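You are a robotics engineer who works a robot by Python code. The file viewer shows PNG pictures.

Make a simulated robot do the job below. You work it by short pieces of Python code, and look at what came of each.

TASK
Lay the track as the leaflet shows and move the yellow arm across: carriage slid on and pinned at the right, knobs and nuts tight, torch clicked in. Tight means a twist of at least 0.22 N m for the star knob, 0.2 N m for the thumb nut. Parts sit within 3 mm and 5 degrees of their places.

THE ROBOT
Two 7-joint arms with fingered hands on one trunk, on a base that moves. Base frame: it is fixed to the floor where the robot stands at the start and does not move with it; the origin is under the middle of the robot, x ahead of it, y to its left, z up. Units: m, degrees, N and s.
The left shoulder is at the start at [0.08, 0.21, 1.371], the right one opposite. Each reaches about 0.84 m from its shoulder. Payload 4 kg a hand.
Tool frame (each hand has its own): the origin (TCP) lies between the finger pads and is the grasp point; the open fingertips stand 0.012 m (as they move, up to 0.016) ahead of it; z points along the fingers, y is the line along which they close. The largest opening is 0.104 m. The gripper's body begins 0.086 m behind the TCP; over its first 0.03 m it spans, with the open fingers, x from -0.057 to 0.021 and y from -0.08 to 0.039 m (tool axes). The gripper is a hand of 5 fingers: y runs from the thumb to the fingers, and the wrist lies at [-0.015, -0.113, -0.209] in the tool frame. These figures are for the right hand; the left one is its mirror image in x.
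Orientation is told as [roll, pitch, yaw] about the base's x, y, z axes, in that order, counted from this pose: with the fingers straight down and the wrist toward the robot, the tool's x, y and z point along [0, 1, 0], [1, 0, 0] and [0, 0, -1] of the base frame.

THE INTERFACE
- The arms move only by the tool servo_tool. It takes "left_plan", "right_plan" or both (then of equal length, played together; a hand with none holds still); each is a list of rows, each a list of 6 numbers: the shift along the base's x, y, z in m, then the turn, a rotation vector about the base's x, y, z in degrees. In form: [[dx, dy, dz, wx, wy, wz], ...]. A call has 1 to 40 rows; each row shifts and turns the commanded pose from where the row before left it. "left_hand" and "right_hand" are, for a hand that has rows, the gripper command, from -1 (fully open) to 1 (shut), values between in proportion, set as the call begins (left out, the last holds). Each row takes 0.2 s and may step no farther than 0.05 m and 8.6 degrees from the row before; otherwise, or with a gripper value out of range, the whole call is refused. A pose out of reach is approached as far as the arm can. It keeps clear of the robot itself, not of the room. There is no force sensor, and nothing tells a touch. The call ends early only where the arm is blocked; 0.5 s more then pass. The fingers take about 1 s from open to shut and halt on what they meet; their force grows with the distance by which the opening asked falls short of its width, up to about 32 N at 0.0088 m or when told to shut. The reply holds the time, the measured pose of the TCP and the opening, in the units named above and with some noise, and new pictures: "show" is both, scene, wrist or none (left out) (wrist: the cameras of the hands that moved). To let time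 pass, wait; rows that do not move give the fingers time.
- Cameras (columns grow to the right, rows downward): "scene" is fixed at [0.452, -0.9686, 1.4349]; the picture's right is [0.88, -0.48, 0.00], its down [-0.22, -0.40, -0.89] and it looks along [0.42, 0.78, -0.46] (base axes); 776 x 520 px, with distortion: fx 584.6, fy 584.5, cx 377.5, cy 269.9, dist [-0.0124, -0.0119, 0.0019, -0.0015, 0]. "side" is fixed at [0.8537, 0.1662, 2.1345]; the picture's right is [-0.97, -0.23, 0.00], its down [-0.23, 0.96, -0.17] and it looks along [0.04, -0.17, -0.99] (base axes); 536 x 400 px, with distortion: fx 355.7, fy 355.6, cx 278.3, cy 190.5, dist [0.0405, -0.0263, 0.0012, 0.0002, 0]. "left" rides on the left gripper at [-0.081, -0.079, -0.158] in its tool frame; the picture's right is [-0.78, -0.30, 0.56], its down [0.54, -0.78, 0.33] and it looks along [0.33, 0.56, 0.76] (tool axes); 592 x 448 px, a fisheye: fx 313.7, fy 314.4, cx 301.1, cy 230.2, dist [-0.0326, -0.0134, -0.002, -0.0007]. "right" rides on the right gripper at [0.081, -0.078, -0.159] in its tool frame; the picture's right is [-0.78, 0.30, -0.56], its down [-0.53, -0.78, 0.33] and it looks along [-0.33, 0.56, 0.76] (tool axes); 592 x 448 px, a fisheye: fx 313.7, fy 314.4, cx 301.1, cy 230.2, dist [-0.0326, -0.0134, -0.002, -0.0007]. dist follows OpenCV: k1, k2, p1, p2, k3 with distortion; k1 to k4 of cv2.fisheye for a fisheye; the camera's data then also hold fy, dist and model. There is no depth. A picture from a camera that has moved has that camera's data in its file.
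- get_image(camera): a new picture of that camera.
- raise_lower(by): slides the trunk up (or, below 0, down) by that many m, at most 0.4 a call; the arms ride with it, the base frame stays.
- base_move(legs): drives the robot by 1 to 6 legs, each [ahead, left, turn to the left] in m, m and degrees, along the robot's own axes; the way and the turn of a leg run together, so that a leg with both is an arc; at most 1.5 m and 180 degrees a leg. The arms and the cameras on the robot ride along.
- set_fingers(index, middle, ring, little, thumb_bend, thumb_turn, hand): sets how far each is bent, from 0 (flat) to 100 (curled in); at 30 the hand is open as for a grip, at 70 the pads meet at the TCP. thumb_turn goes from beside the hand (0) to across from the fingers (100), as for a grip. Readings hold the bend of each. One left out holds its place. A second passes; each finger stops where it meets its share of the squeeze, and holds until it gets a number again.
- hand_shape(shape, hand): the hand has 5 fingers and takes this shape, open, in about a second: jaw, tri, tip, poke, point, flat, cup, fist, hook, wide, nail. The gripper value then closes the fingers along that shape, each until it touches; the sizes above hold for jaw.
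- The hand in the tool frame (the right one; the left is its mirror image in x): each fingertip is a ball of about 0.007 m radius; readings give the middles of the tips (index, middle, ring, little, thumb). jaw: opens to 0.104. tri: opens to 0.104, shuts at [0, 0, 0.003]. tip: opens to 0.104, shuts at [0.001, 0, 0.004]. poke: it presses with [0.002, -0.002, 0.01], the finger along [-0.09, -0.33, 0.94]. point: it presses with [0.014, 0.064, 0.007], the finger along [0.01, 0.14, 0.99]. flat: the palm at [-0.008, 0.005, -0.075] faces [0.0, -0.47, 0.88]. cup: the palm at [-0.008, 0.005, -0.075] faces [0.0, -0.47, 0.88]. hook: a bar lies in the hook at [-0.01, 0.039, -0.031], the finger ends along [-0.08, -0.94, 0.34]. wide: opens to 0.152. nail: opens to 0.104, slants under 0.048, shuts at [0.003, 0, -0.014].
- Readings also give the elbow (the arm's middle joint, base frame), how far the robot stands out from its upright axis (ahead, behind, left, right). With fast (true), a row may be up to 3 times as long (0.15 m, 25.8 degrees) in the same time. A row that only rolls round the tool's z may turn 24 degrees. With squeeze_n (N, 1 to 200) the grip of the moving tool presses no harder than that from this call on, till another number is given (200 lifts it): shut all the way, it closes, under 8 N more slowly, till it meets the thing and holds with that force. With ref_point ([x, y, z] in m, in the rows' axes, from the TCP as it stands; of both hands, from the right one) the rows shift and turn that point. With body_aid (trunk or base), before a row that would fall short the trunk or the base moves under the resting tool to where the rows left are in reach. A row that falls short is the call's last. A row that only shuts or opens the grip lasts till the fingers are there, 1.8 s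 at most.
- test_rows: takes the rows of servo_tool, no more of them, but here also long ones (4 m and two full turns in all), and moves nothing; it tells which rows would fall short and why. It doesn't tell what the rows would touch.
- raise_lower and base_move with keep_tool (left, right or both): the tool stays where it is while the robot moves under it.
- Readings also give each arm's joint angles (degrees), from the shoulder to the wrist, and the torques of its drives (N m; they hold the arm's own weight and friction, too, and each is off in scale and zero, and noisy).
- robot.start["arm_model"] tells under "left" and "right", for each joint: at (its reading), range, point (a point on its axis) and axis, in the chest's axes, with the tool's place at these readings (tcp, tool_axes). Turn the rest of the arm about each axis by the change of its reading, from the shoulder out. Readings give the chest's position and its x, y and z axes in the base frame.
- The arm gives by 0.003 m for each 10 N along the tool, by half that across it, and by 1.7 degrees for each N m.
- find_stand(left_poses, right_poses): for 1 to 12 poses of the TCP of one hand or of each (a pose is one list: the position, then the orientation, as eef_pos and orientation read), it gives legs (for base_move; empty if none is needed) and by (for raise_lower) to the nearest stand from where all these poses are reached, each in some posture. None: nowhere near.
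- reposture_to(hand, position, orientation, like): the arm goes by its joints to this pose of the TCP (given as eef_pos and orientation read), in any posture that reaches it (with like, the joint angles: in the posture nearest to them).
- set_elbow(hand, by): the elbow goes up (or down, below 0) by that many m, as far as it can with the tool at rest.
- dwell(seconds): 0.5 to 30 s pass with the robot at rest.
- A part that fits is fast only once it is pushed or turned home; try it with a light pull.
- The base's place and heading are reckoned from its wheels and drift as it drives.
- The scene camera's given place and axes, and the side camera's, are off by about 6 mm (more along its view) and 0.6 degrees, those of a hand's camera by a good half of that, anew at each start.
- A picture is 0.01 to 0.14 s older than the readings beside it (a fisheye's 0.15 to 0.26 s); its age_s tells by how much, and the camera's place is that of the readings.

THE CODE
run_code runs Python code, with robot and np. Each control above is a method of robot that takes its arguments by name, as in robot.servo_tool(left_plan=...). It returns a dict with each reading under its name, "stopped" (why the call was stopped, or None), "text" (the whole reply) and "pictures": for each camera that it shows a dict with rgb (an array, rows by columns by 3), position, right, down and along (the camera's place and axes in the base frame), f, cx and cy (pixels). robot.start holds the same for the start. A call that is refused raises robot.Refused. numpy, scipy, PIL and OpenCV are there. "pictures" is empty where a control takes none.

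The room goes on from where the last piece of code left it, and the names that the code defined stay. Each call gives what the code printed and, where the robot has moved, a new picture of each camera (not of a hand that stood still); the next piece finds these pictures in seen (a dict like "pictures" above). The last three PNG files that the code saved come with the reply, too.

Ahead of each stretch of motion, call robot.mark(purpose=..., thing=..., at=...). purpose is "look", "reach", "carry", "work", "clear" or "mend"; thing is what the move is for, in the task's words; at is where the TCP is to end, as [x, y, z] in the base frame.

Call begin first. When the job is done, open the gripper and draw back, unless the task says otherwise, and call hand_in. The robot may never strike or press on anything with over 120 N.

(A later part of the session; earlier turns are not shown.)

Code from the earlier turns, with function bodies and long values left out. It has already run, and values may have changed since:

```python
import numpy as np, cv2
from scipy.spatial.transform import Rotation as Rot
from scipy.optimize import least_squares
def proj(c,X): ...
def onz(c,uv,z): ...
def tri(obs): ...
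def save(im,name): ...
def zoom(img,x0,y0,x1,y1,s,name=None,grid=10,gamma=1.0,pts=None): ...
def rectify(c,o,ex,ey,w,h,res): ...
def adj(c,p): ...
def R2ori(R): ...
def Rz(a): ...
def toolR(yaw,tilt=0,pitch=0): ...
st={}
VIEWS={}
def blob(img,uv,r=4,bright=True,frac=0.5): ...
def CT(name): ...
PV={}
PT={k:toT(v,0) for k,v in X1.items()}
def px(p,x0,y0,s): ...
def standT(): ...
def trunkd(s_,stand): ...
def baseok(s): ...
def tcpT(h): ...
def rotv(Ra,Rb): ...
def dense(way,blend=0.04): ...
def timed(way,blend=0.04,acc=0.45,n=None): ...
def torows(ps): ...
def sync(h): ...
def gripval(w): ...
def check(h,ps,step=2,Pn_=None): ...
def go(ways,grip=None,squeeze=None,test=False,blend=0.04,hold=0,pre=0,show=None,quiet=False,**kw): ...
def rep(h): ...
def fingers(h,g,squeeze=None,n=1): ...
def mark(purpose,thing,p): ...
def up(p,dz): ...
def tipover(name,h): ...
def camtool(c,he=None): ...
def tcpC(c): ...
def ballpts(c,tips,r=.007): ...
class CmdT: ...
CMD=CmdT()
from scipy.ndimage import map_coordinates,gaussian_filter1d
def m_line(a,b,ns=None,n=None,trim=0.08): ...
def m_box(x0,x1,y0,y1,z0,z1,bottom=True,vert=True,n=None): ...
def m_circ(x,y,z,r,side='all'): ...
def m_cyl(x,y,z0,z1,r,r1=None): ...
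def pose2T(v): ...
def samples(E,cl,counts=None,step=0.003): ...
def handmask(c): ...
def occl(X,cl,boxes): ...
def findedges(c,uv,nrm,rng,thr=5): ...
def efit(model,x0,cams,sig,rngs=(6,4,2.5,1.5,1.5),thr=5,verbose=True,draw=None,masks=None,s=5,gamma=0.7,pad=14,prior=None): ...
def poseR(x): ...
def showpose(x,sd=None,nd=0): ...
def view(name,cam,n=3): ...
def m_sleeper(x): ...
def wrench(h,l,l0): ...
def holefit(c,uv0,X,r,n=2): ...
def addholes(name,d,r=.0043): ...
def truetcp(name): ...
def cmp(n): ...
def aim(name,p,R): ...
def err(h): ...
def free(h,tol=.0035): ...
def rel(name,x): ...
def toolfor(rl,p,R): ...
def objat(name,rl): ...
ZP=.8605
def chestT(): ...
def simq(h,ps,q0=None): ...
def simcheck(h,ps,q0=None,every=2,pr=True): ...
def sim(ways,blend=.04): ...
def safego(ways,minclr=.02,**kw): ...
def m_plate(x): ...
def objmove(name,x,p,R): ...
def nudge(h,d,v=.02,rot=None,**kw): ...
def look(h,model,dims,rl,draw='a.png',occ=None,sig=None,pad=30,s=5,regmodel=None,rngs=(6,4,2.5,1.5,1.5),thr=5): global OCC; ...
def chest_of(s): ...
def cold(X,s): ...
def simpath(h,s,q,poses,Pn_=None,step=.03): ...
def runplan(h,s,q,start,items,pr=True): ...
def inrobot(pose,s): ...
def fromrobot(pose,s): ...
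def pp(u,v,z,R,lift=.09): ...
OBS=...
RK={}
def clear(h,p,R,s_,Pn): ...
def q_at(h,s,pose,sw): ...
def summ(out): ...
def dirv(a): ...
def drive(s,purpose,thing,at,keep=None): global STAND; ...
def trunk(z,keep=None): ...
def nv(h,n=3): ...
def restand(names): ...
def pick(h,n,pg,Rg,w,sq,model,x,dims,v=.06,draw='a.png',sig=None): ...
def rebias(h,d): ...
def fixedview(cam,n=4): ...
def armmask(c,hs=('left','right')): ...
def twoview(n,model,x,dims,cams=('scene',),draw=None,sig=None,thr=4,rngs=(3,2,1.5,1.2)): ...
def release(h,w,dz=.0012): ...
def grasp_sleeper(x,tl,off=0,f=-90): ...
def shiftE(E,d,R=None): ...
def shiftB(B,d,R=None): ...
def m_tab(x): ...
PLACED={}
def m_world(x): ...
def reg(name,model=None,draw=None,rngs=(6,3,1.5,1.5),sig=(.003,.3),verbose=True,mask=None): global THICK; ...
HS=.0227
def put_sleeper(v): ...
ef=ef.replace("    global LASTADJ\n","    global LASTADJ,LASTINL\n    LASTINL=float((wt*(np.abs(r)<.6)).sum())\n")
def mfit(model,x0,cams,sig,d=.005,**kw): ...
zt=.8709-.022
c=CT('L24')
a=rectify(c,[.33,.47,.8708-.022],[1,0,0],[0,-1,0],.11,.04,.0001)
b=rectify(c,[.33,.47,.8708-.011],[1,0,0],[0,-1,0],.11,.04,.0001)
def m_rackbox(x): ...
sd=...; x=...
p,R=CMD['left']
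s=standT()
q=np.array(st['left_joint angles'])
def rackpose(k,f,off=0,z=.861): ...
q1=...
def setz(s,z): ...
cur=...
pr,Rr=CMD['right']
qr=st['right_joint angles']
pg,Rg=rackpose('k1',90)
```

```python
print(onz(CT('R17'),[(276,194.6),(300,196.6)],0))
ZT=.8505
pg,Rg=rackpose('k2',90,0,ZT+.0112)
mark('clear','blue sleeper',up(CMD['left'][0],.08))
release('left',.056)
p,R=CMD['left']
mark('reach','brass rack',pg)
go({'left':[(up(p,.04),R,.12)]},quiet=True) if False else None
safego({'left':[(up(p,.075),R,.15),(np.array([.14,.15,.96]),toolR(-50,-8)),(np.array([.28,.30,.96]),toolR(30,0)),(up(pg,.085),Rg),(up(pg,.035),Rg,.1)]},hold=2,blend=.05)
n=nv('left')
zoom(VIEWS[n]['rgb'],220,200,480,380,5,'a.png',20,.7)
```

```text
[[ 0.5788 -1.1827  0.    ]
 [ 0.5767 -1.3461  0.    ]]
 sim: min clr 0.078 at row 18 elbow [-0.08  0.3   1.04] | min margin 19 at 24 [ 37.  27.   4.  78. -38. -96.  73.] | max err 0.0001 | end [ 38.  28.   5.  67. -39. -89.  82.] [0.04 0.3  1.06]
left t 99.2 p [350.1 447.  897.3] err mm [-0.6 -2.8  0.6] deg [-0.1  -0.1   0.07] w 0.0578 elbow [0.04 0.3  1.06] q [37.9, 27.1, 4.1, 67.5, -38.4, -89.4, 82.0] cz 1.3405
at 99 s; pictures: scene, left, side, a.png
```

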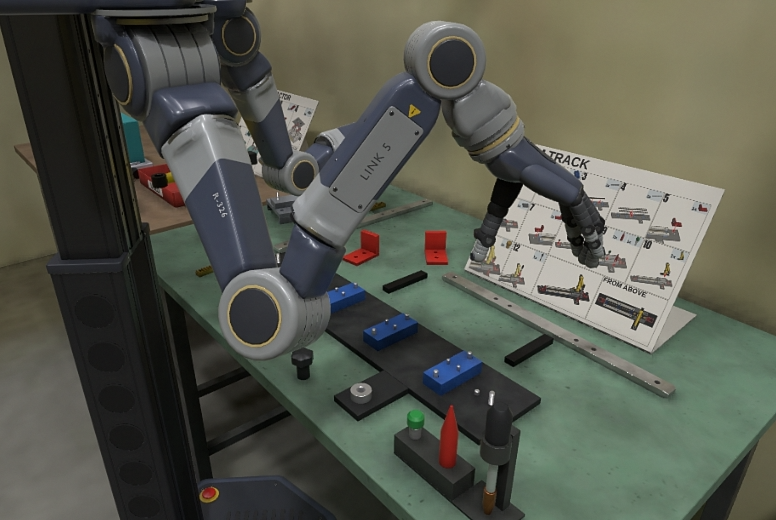

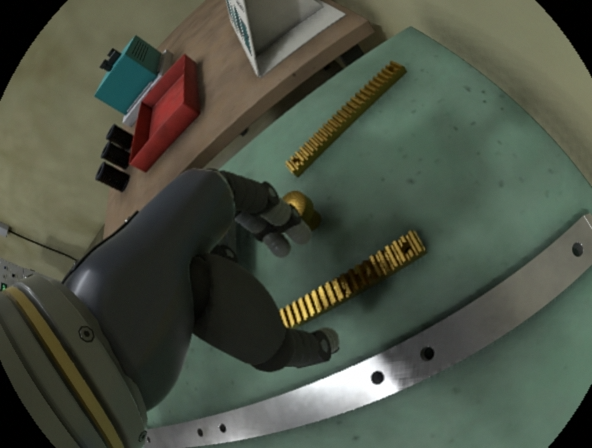

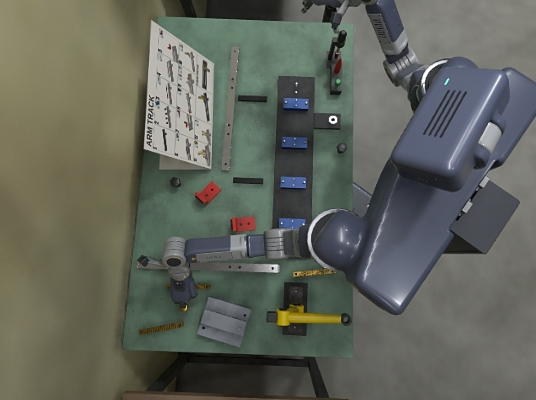

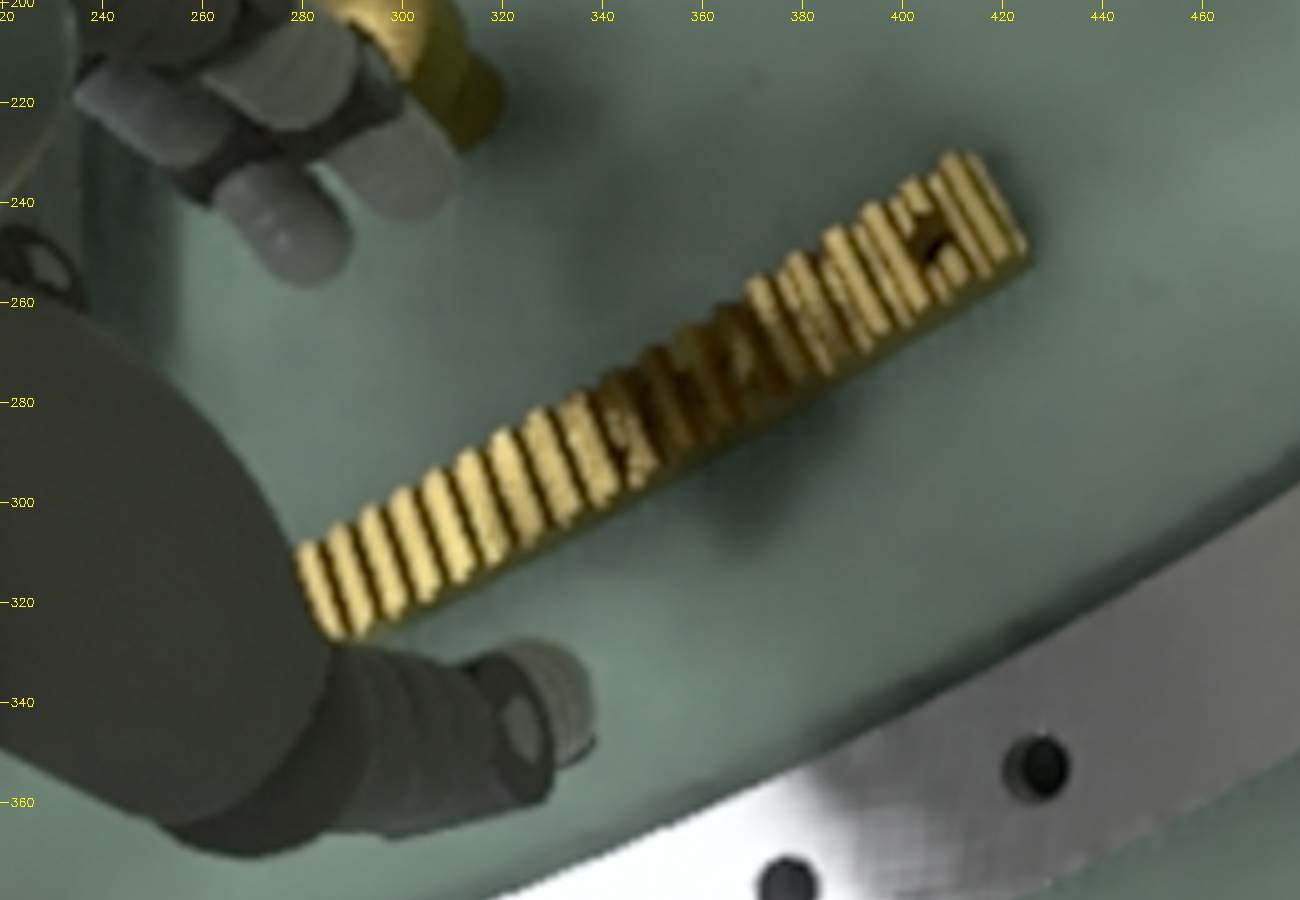

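```python
OBS['wall'][:,0]=.58
def pnp(name,obs,sig=(.002,.2),sp=.3):
    c=CT(name);ks=list(obs);X=np.array([PT[k] for k in ks]);U=np.array([obs[k] for k in ks])
    s_=least_squares(lambda a:np.r_[((proj(adj(c,a),X)-U)/sp).ravel(),a[:3]/sig[0],a[3:]/np.radians(sig[1])],np.zeros(6),x_scale=.001,loss='soft_l1');a=s_.x
    pv=PV.get(name,np.zeros(6));PV[name]=np.r_[pv[:3]+a[:3],(Rot.from_rotvec(a[3:])*Rot.from_rotvec(pv[3:])).as_rotvec()];print('pnp res',(s_.fun[:-6]*sp).round(1));cmp(name)
addholes(n,dict(railA6=(577.5,249.5),railA5=(427,353.5),railA4=(377,377),railA3=(222.5,428),railA2=(200.5,432.5)))
pnp(n,VIEWS[n]['obs'])
def m_rack(x):
    L,W,H,Hb,pt,tw=x[6:12];ex,ey,ez=np.eye(3)
    E=[m_line([-L/2,s*W/2,0],[L/2,s*W/2,0],[-ez,s*ey]) for s in(-1,1)]+[m_line([s*L/2,-W/2,0],[s*L/2,W/2,0],[-ez,s*ex]) for s in(-1,1)]
    for s in(-1,1):
        E.append(m_line([s*L/2,-W/2,Hb],[s*L/2,W/2,Hb],[ez,s*ex]))
        for t in(-1,1): E.append(m_line([s*L/2,t*W/2,0],[s*L/2,t*W/2,Hb],[s*ex,t*ey],trim=.25))
    for k in range(24):
        c=(k-11.5)*pt
        for t in(-1,1): E.append(m_line([c-tw*.2,t*W/2,H],[c+tw*.2,t*W/2,H],[ez,t*ey],n=1,trim=.5))
        if k not in(1,22):
            for t in(-1,1): E.append(m_line([c+t*tw/2,-W*.3,H],[c+t*tw/2,W*.3,H],None,n=2,trim=.1))
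    return x[:3],poseR(x),E,[(-L/2,L/2,-W/2,W/2,0,Hb)]
ef=ef.replace("tr=min(e[5],0.003/L)","tr=min(e[5],0.003/L) if n>1 else .5");open('ef.py','w').write(ef); exec(ef)
RKD=np.array([.149,.016,.011,.008,.00625,.0028])
c=CT(n);hp=onz(c,(405.5,247),.859);print(hp)
THICK=.011
x,sd=efit(m_rack,np.r_[hp[0]-.064,hp[1],ZT,0,0,0,RKD],[c],[.001,.001,.0005,0,0,.02,.001,.0005,.001,.001,.0001,.001],rngs=(2,1.5,1.2,1.2),draw='a.png',s=9);showpose(x,sd);print(sd[6:]*1000)
```

```text
railA6 [577.1 249.2] [-0.4 -0.3] 4.28; railA5 [426.6 353.5] [-0.4  0. ] 4.32; railA4 [377.  377.3] [0.  0.3] 4.33; railA3 [222.3 427.8] [-0.2 -0.2] 4.07; railA2 [199.8 432.2] [-0.7 -0.3] 4.1; 
pnp res [-0.  -0.   0.2 -0.1 -0.1  0.2 -0.1 -0.1  0.1 -0.1]
L34 [354.8 447.  897.8] cmd [-4.1  2.7 -1.1] [0.1  0.05 0.03] cam [-2.9 -0.1  0. ] [0.   0.1  0.13] read [-4.7 -0.  -0.5] [-0.   -0.05  0.09]
[0.4156 0.4506 0.859 ]
n 125 of 150 mad 0.09 inl 0.98
pos [351.59 450.06 850.54] rpy [ 0.    0.   -0.06] dims [149.5   16.31  10.81   8.     6.22   2.08] sd [0.24 0.21 0.46] [0.  0.  0.1]
[0.5107 0.1777 0.3591 1.     0.021  0.1842]
at 99 s; pictures: a.png
```

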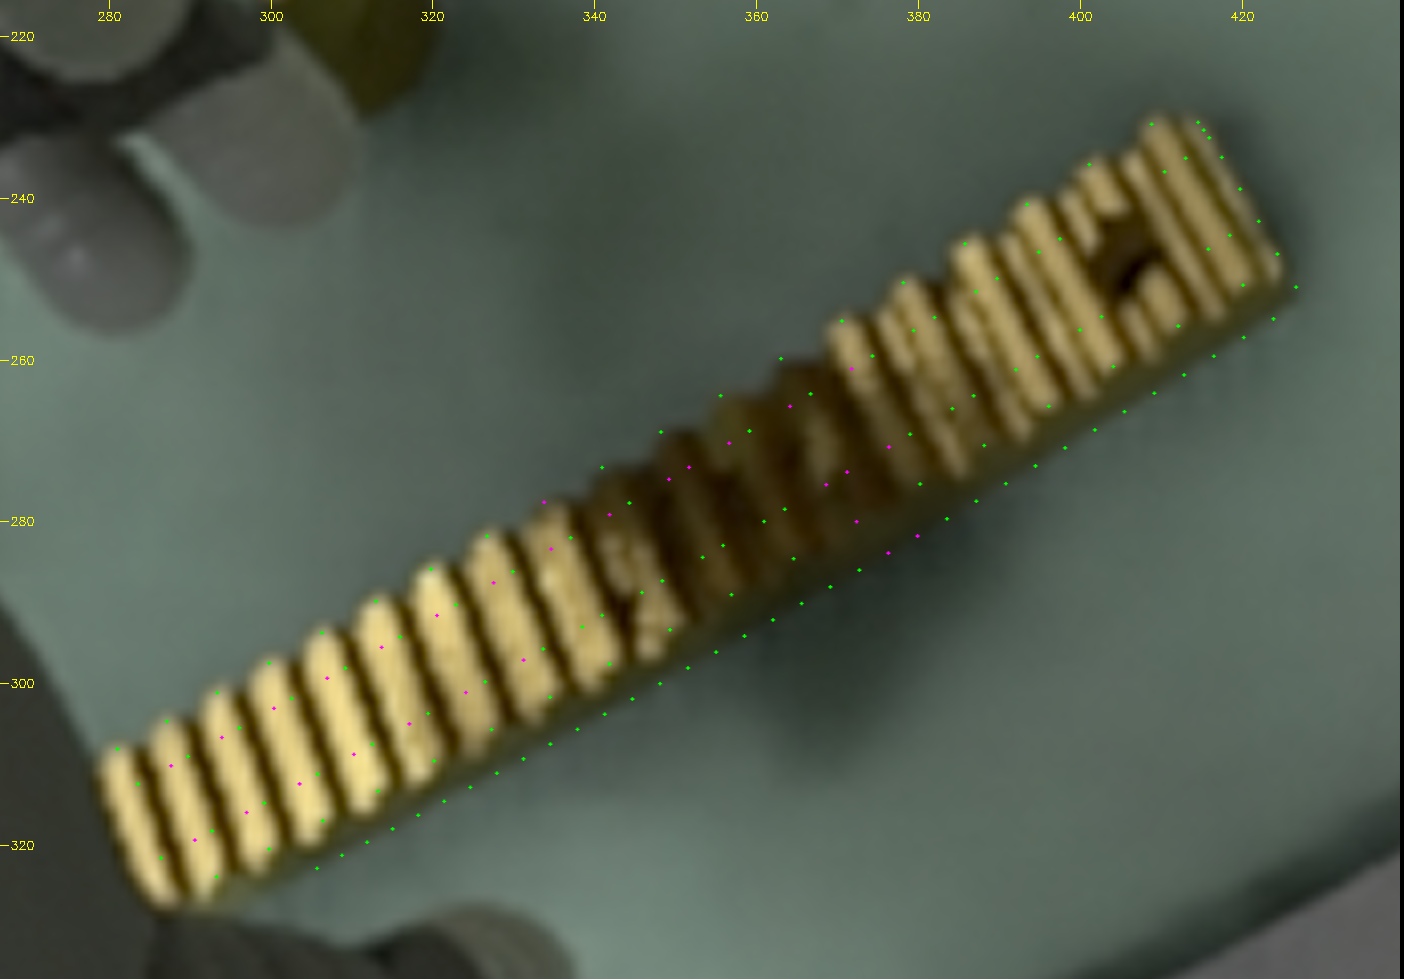

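```python
RKD=np.array([.1494,.016,.011,.008,.006225,.0022])
def grasp_rack(x,f=90,off=0):
    a=np.degrees(x[5]);R=toolR(a+f,0,2)
    return np.r_[x[:2],x[2]+.0112]+off*dirv(a),R
pg,Rg=grasp_rack(x)
p,R=aim(n,pg,Rg)
go({'left':[(up(p,.026),R,.03,.004),(p,R,.04)]},grip={'left':gripval(.031)})
if free('left'):
    fingers('left',1,14)
    m=nv('left');PV[m]=PV[n].copy()
    xs,sd=mfit(m_rack,np.r_[x[:6],RKD],[CT(m)],[.002]*3+[.03,.01,.02]+[0]*6,d=.002,draw='a.png',s=8);showpose(xs[:6],sd);print(rel(m,xs)[0])
```

```text
left t 100.7 p [347.7 450.  862.9] err mm [ 0.2 -2.8  2.3] deg [-0.3   0.05  0.07] w 0.0316 elbow [0.03 0.3  1.06] q [37.8, 25.9, 3.7, 61.8, -40.3, -84.4, 86.7] cz 1.3406
left t 102.4 p [347.5 449.6 862.7] err mm [-0.  -3.2  2.1] deg [-0.5  -0.05 -0.13] w 0.0099 elbow [0.03 0.3  1.06] q [37.8, 25.8, 3.8, 61.9, -40.2, -84.4, 86.6] cz 1.34
[67.0, 68.0, 98.0, 99.0, 64.0, 100.0] [[-0.0089, 0.0103, 0.0039], [0.0089, 0.0105, 0.0038], [0.0251, -0.0078, -0.0598], [0.0363, -0.0083, -0.0651], [0.0002, -0.0158, 0.0028]]
n 75 of 103 mad 0.12 inl 0.96
pos [352.06 448.07 849.39] rpy [ 1.18 -0.2  -0.14] dims [] sd [0.12 0.35 0.35] [0.89 0.34 0.28]
[-0.001  -0.0017  0.0131]
at 102 s; pictures: scene, left, side, a.png
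```

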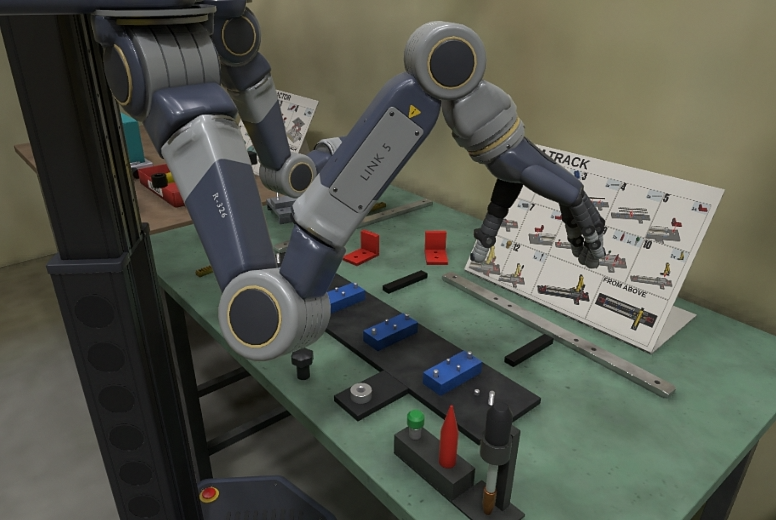

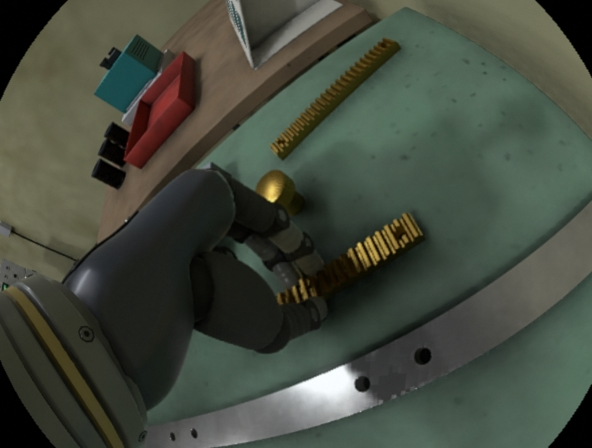

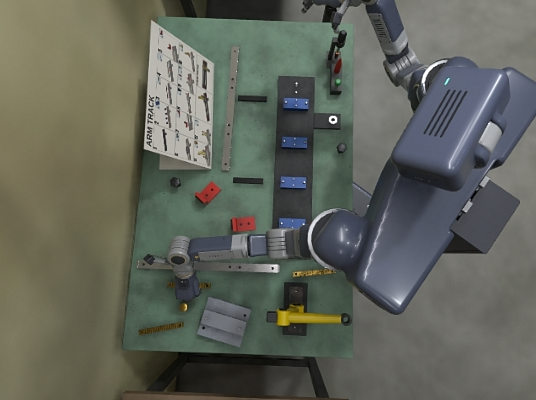

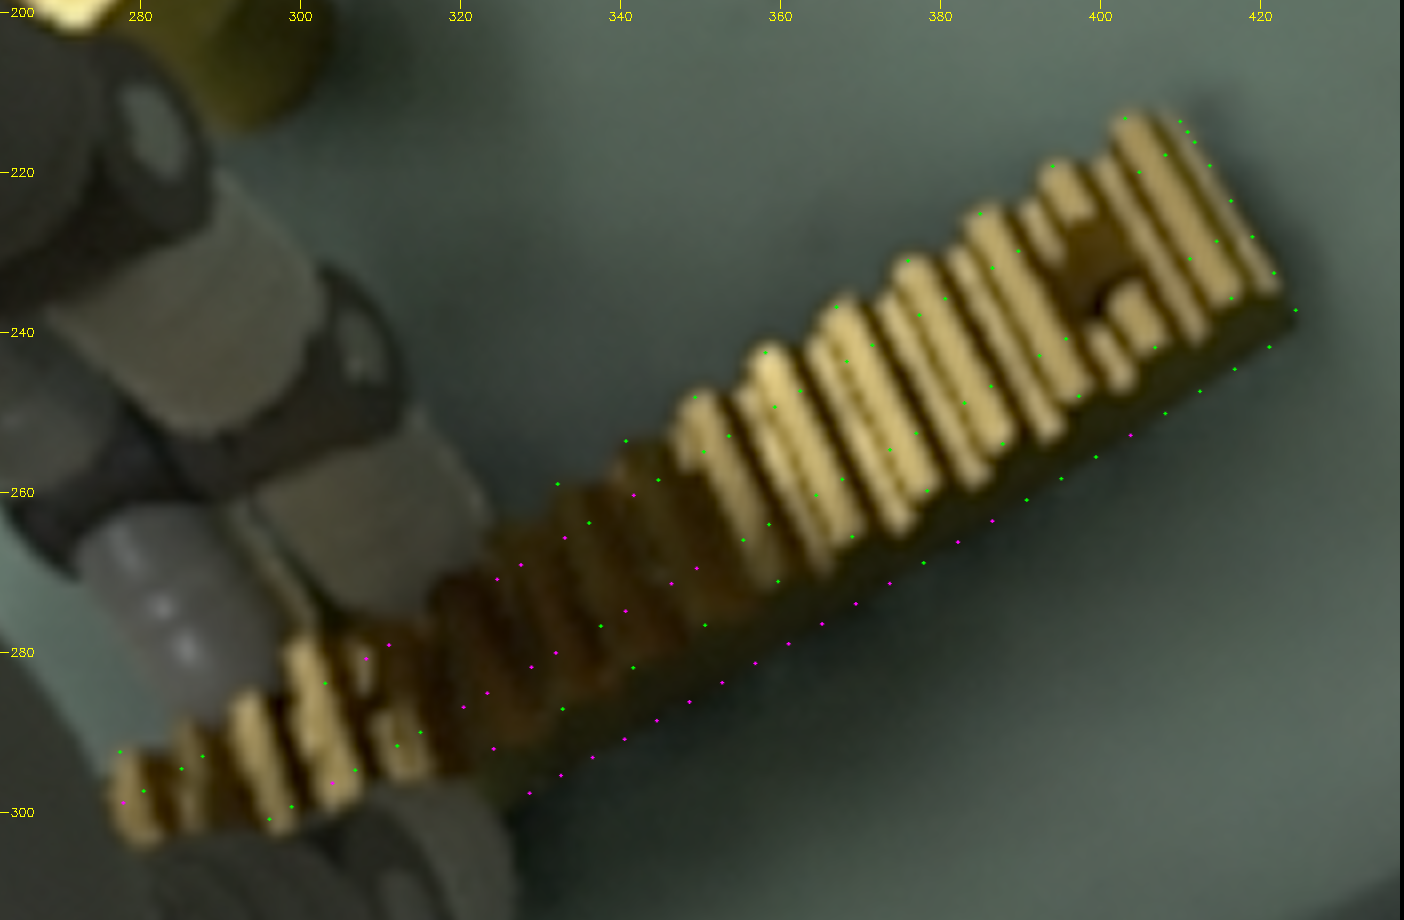

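```python
RL=rel(m,xs);p0,R0_=CMD['left']
mark('carry','brass rack',[0,-.15,.895])
go({'left':[(up(p0,.035),R0_,.05)]},hold=1)
def inhand(h,model,dims,rl,sig=None,draw='a.png',d=.002,s=8):
    m=nv(h);x,sd=mfit(model,np.r_[objat(m,rl),dims],[CT(m)],(sig or [.002]*3+[.03]*3)+[0]*len(dims),d=d,draw=draw,s=s);showpose(x[:6],sd)
    r=rel(m,x);print(' slip mm',((r[0]-rl[0])*1000).round(1),'deg',np.degrees(rotv(rl[1],r[1])).round(1));return m,x
m,xs=inhand('left',m_rack,RKD,RL,[.002]*3+[.05,.03,.03])
```

```text
left t 103.6 p [347.6 451.7 896.9] err mm [ 0.  -1.   1.3] deg [-0.5   0.05 -0.13] w 0.0089 elbow [0.03 0.3  1.06] q [37.5, 26.2, 4.0, 67.9, -40.2, -89.3, 82.6] cz 1.3394
n 88 of 103 mad 0.14 inl 0.97
pos [347.95 448.06 883.31] rpy [ 0.9   0.68 -0.22] dims [] sd [0.14 0.28 0.37] [0.82 0.44 0.28]
 slip mm [ 0.1 -0.1  0. ] deg [0.4 0.6 0.2]
at 104 s; pictures: scene, left, side, a.png
```

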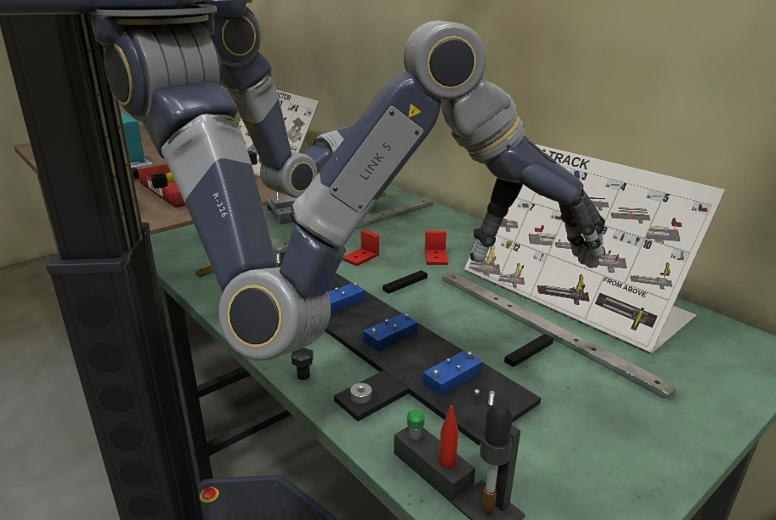

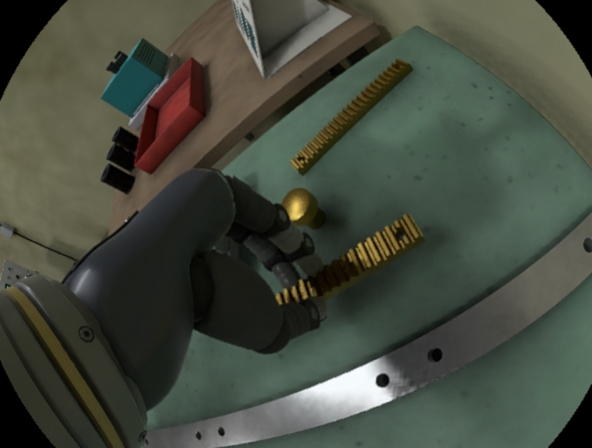

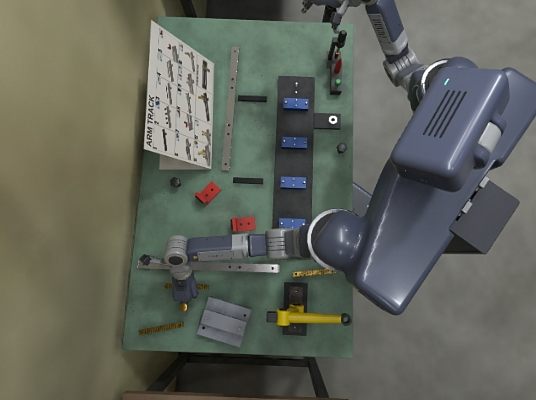

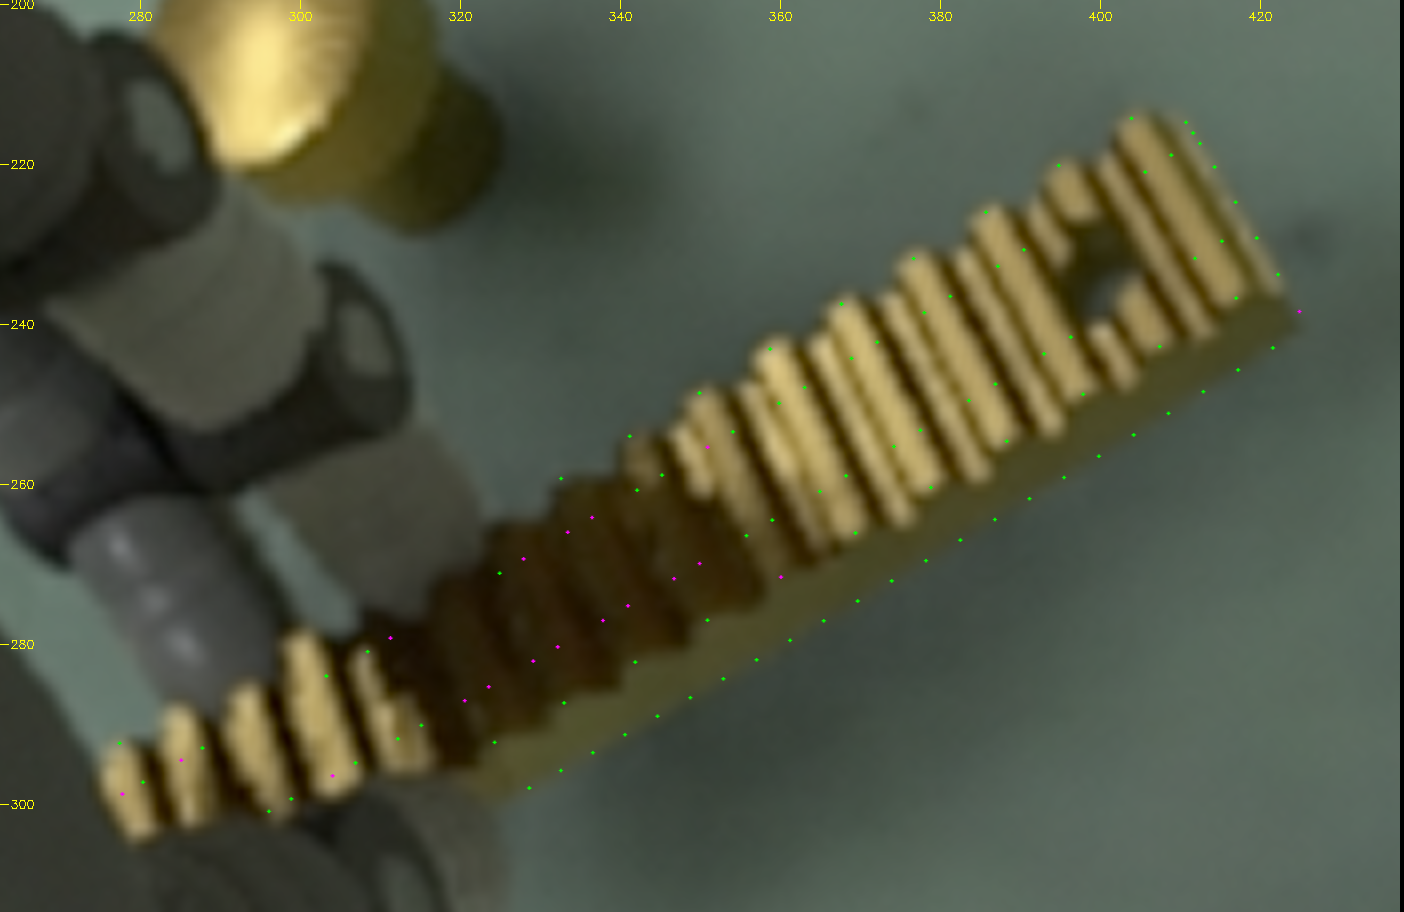

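```python
RL=rel(m,xs);Ro=Rz(-np.pi/2);ZS=ZP+HS;ZSP=ZS+.0075
ph,Rh=toolfor(RL,[0,-.15,ZSP+.006],Ro);print(ph,R2ori(Rh));p0,R0_=CMD['left']
for w in([([.2,.1,.945],toolR(25,0,2)),([.1,-.1,.935],Rh)],[([.25,.15,.945],toolR(10,0,2)),([.14,-.1,.935],Rh)],[([.25,.18,.945],toolR(-10,0,2)),([.12,-.1,.93],toolR(-15,0,2))]):
    way=[(up(p0,.05),R0_,.15)]+w+[(up(ph,.022),Rh,.15),(ph,Rh,.05)]
    rows=sim({'left':way},.05)['left'];print([int(r[4][5]) for r in rows])
    go({'left':way},test=True,blend=.05)
```

```text
[ 0.0016 -0.149   0.9098] [-0.4215 -0.8159  0.2073]
 sim: min clr 0.079 at row 8 elbow [-0.08  0.3   1.04] | min margin 10 at 20 [ -38.   34.  -36.   69.  -18. -105.   99.] | max err 0.0001 | end [ -39.   34.  -36.   65.  -18. -102.  101.] [-0.03  0.15  1.08]
[-90, -94, -96, -97, -97, -98, -98, -98, -98, -98, -99, -99, -100, -101, -102, -101, -101, -101, -103, -104, -105, -103, -102]
 sw [ 0. 15. 30. 45. 60. 75. 90.] 
 clr [ 71.  33.  13.  19.  54. 110. 122.] 
 mrg [13.  9.  6.  5.  5.  7. 11.] d 337.0 485.0
23 rows; every row is in reach
 sim: min clr 0.079 at row 8 elbow [-0.08  0.3   1.04] | min margin 10 at 23 [ -38.   34.  -35.   68.  -19. -105.   99.] | max err 0.0001 | end [ -39.   34.  -35.   65.  -18. -102.  101.] [-0.03  0.15  1.08]
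[-90, -94, -95, -94, -92, -91, -89, -88, -86, -84, -82, -81, -82, -85, -88, -91, -93, -95, -96, -98, -100, -102, -104, -105, -103, -102]
 sw [ 0. 15. 30. 45. 60. 75. 90.] 
 clr [ 71.  33.  10.  13.  45. 104. 111.] 
 mrg [14. 12. 11. 10.  8.  9. 12.] d 323.0 485.0
26 rows; every row is in reach
 sim: min clr 0.079 at row 7 elbow [-0.08  0.3   1.04] | min margin 10 at 25 [ -37.   34.  -37.   69.  -18. -105.   99.] | max err 0.0001 | end [ -38.   34.  -37.   65.  -17. -102.  102.] [-0.02  0.15  1.08]
[-91, -94, -94, -92, -89, -87, -84, -82, -79, -76, -74, -72, -70, -69, -69, -70, -73, -76, -80, -83, -86, -89, -94, -98, -102, -105, -103, -102]
 sw [ 0. 15. 30. 45. 60. 75. 90.] 
 clr [ 71.  29.  -6.   4.  38.  95. 119.] 
 mrg [14. 11. 11. 10.  9.  9. 12.] d 298.0 485.0
28 rows; every row is in reach
at 104 s; pictures: scene, side
```

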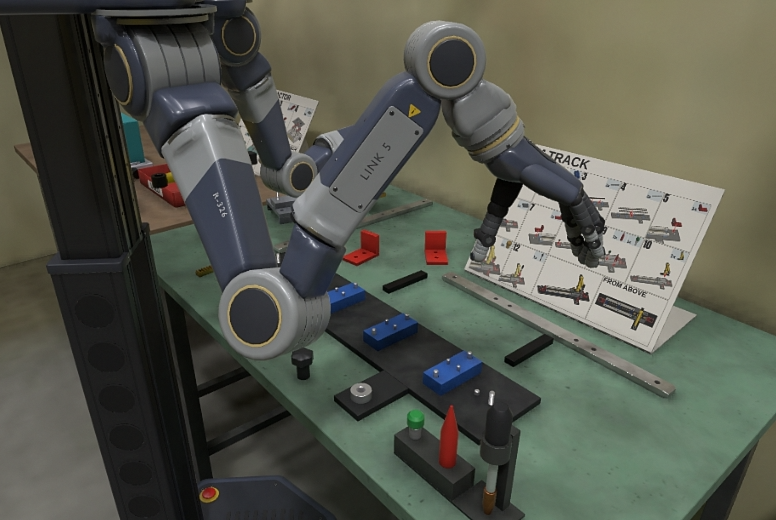

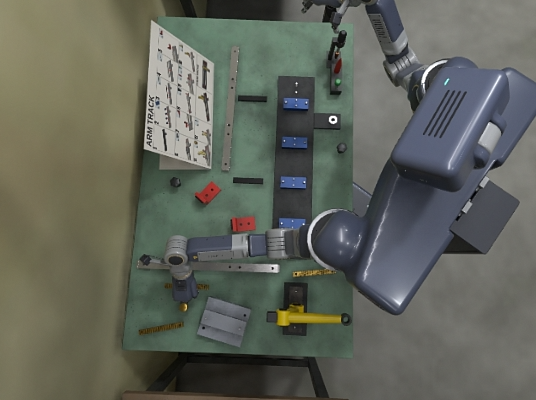

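```python
way=[(up(p0,.05),R0_,.15),([.2,.1,.945],toolR(25,0,2)),([.1,-.1,.935],Rh),(up(ph,.022),Rh,.15),(ph,Rh,.05)]
safego({'left':way},hold=3,blend=.05)
def put_sleeper(v):
    E=m_box(-.046,.046,-.02,.02,0,HS,bottom=False)
    PLACED['sl%g'%v]=(shiftE(E,[0,v,0]),shiftB([(-.046,.046,-.02,.02,0,HS)],[0,v,0]))
n,xs=look('left',m_rack,RKD,RL,draw='both',occ=[(-.075,.075,-.008,.008,0,.011)],rngs=(2.5,1.5,1.2,1.2),s=7)
x2=twoview(n,m_rack,xs,RKD,draw='b.png',rngs=(1.5,1.2,1.2))
```

```text
sim: min clr 0.079 at row 8 elbow [-0.08  0.3   1.04] | min margin 10 at 20 [ -38.   34.  -36.   69.  -18. -105.   99.] | max err 0.0001 | end [ -39.   34.  -36.   65.  -18. -102.  101.] [-0.03  0.15  1.08]
left t 109.7 p [   1.4 -150.3  910.5] err mm [-0.2 -1.3  0.7] deg [ 0.02  0.22 -0.07] w 0.0095 elbow [-0.02  0.15  1.08] q [-39.2, 33.4, -34.9, 65.8, -18.6, -102.4, 100.7] cz 1.339
n 432 of 447 mad 0.11 inl 0.95
L37 [   1.3 -150.9  909.7] cmd [0.4 1.9 0.1] [ 0.   -0.22  0.06] cam [ 0.6 -1.2  0.3] [0.09 0.11 0.01] read [0.2 0.6 0.8] [ 0.02 -0.01 -0.01]
n 82 of 100 mad 0.12 inl 1.0
pos [  -0.56 -151.53  896.64] rpy [ -1.11   0.15 -91.55] dims [] sd [0.3  0.17 0.35] [0.81 0.44 0.27]
 slip mm [ 0.4 -0.2 -0.1] deg [0.9 0.2 1.5] torq [0.35, 12.14, 0.94, 5.16, -0.97, -0.14, -0.08]
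n 189 of 204 mad 0.16 inl 0.94
pos [  -0.72 -151.77  897.16] rpy [ -1.27  -0.24 -91.85] dims [] sd [0.24 0.11 0.24] [0.7  0.23 0.21]
at 110 s; pictures: scene, left, side, r.png, a.png, b.png
```

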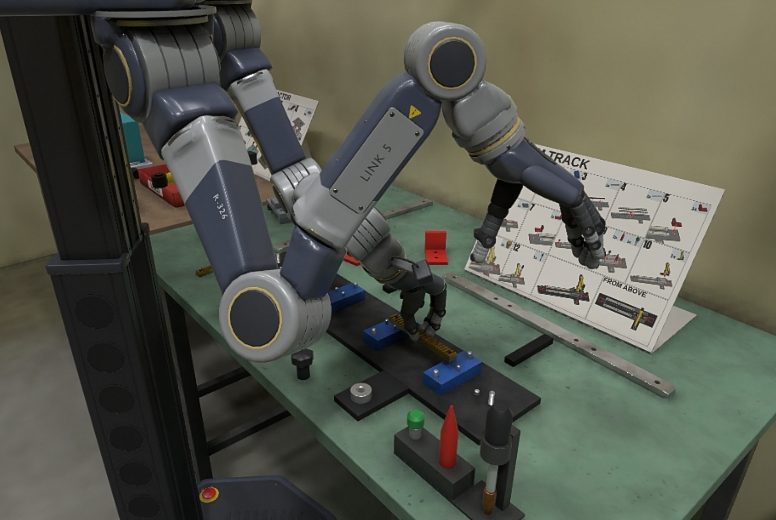

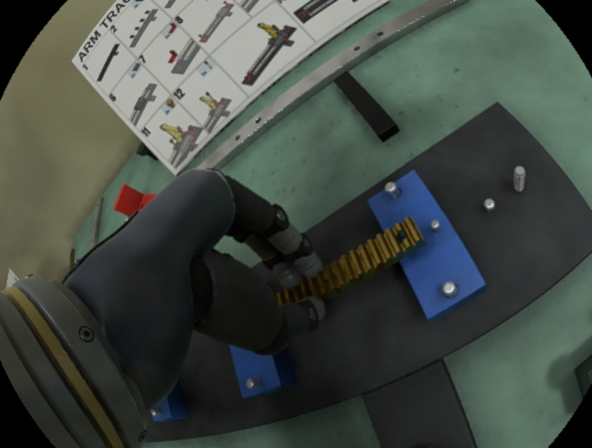

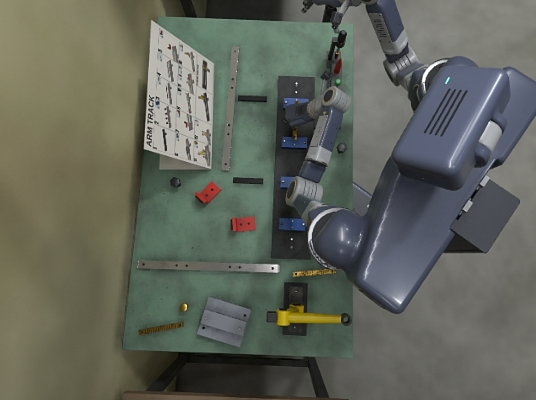

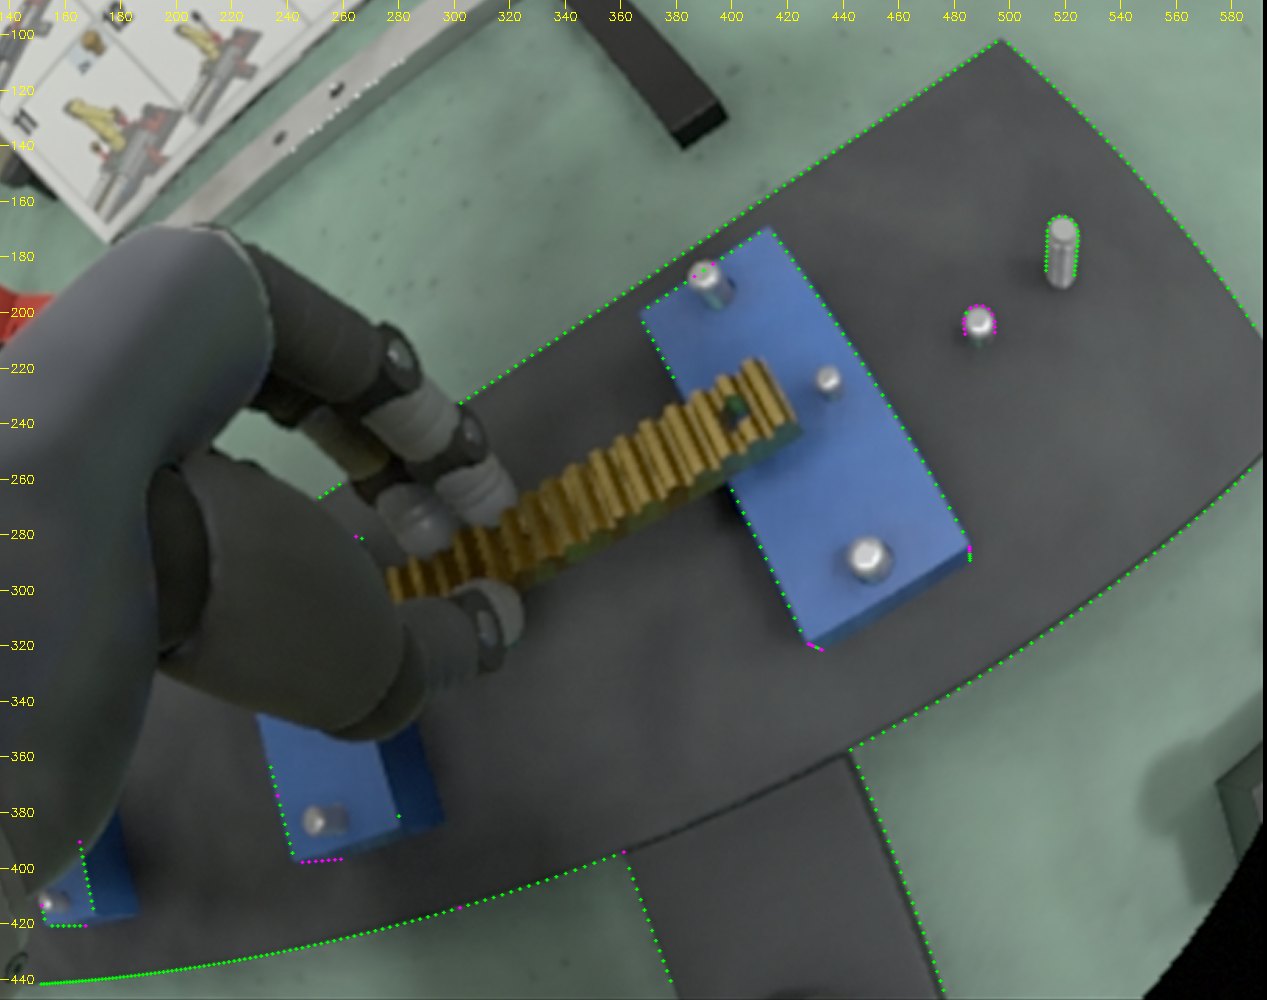

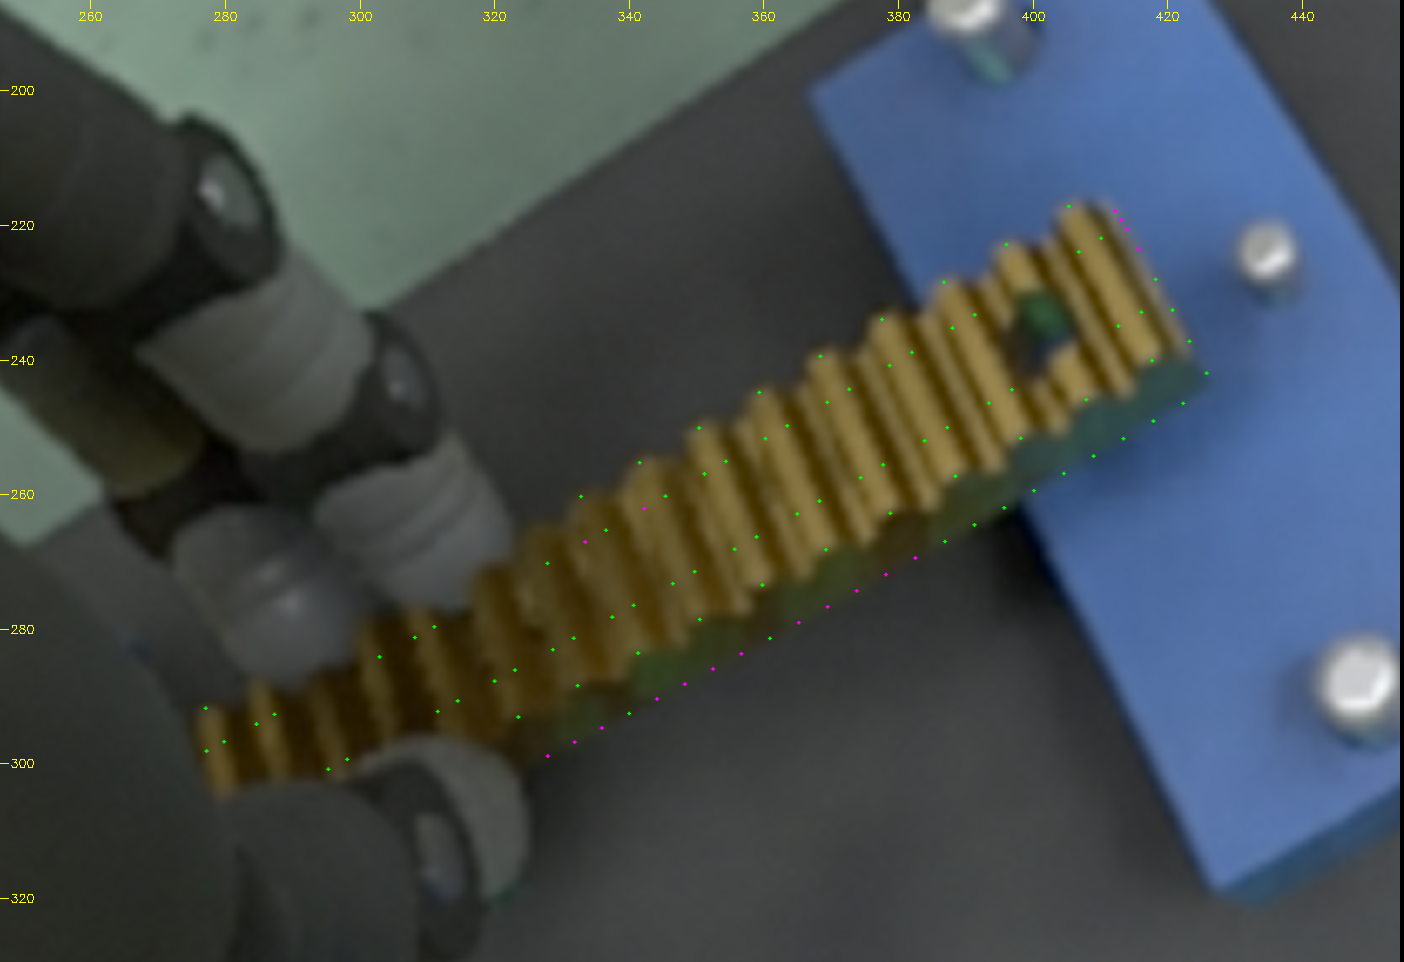

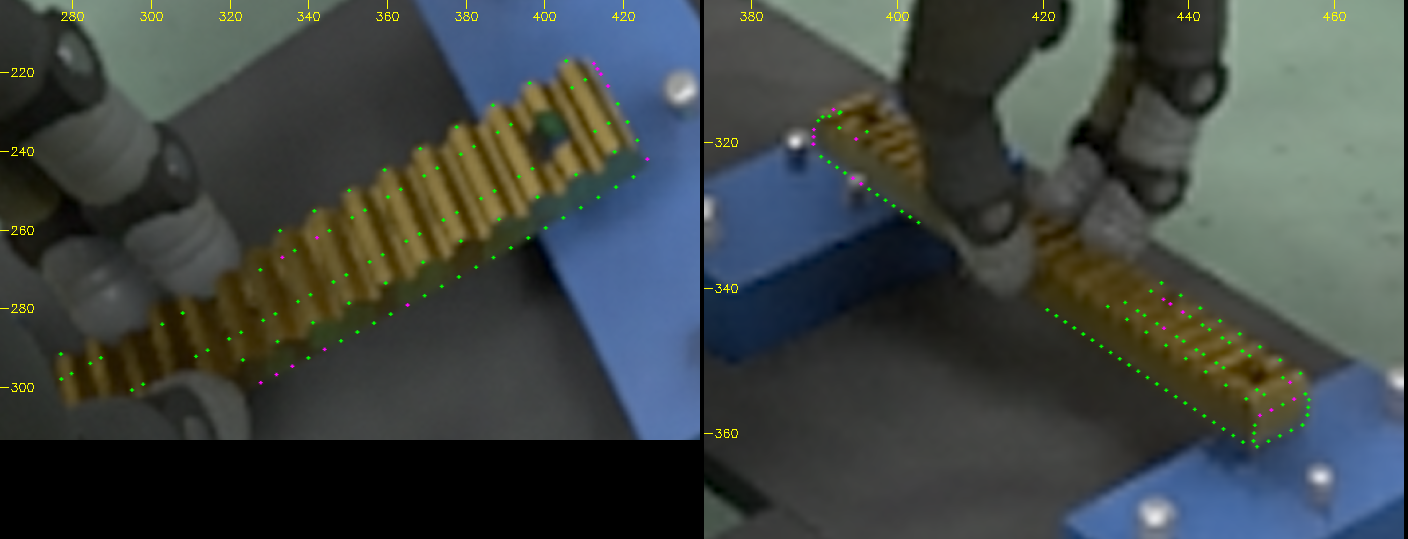

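```python
c=CT(n);Sn=fixedview('scene')
a=blob(c['rgb'],(434.7,224.7),6,frac=.35);b=blob(Sn['rgb'],(457.7,365.7),3);print(tri([(c,a),(Sn,b)]))
for uv in[(386,320),(394.5,326)]: print(onz(Sn,blob(Sn['rgb'],uv,2.5),ZSP))
RL=rel(n,x2)
p1,R1_=objmove(n,x2,[.0001,-.1502,ZSP+.002],Ro);print(p1-CMD['left'][0])
go({'left':[(p1,R1_,.02)]},hold=3)
n,xs=look('left',m_rack,RKD,RL,draw=None,occ=[(-.075,.075,-.008,.008,0,.011)],rngs=(2.5,1.5,1.2,1.2),s=7)
x2=twoview(n,m_rack,xs,RKD,draw='b.png',rngs=(1.5,1.2,1.2))
```

```text
(array([-0.0009, -0.2365,  0.8913]), [array([-0. , -0.5]), array([-0.2,  0.1])])
[-0.     -0.063   0.8907]
[-0.0001 -0.0851  0.8907]
[ 0.0005  0.0016 -0.0044]
left t 111.2 p [   0.8 -149.8  905.6] err mm [-1.3 -2.4  0.2] deg [ 0.22  0.2  -0.11] w 0.0086 elbow [-0.03  0.15  1.08] q [-40.4, 34.0, -34.8, 63.5, -19.1, -103.0, 102.9] cz 1.339
n 415 of 429 mad 0.12 inl 0.94
L38 [   1.7 -149.7  905.8] cmd [ 0.4  2.3 -0.4] [-0.12 -0.2   0.15] cam [ 0.1 -0.4  0.6] [0.13 0.17 0.01] read [-0.9 -0.1 -0.2] [0.1  0.01 0.05]
n 82 of 106 mad 0.15 inl 0.95
pos [   0.04 -150.77  892.67] rpy [  0.12   0.48 -90.72] dims [] sd [0.31 0.16 0.37] [0.86 0.44 0.29]
 slip mm [-0.3 -0.   0.5] deg [-0.1  0.3  0.6] torq [0.38, 11.47, 1.11, 4.65, -1.01, -0.04, -0.09]
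n 190 of 210 mad 0.18 inl 0.95
pos [   0.   -150.95  892.94] rpy [  0.32   0.07 -90.96] dims [] sd [0.24 0.11 0.25] [0.74 0.24 0.21]
at 111 s; pictures: scene, left, side, b.png
```

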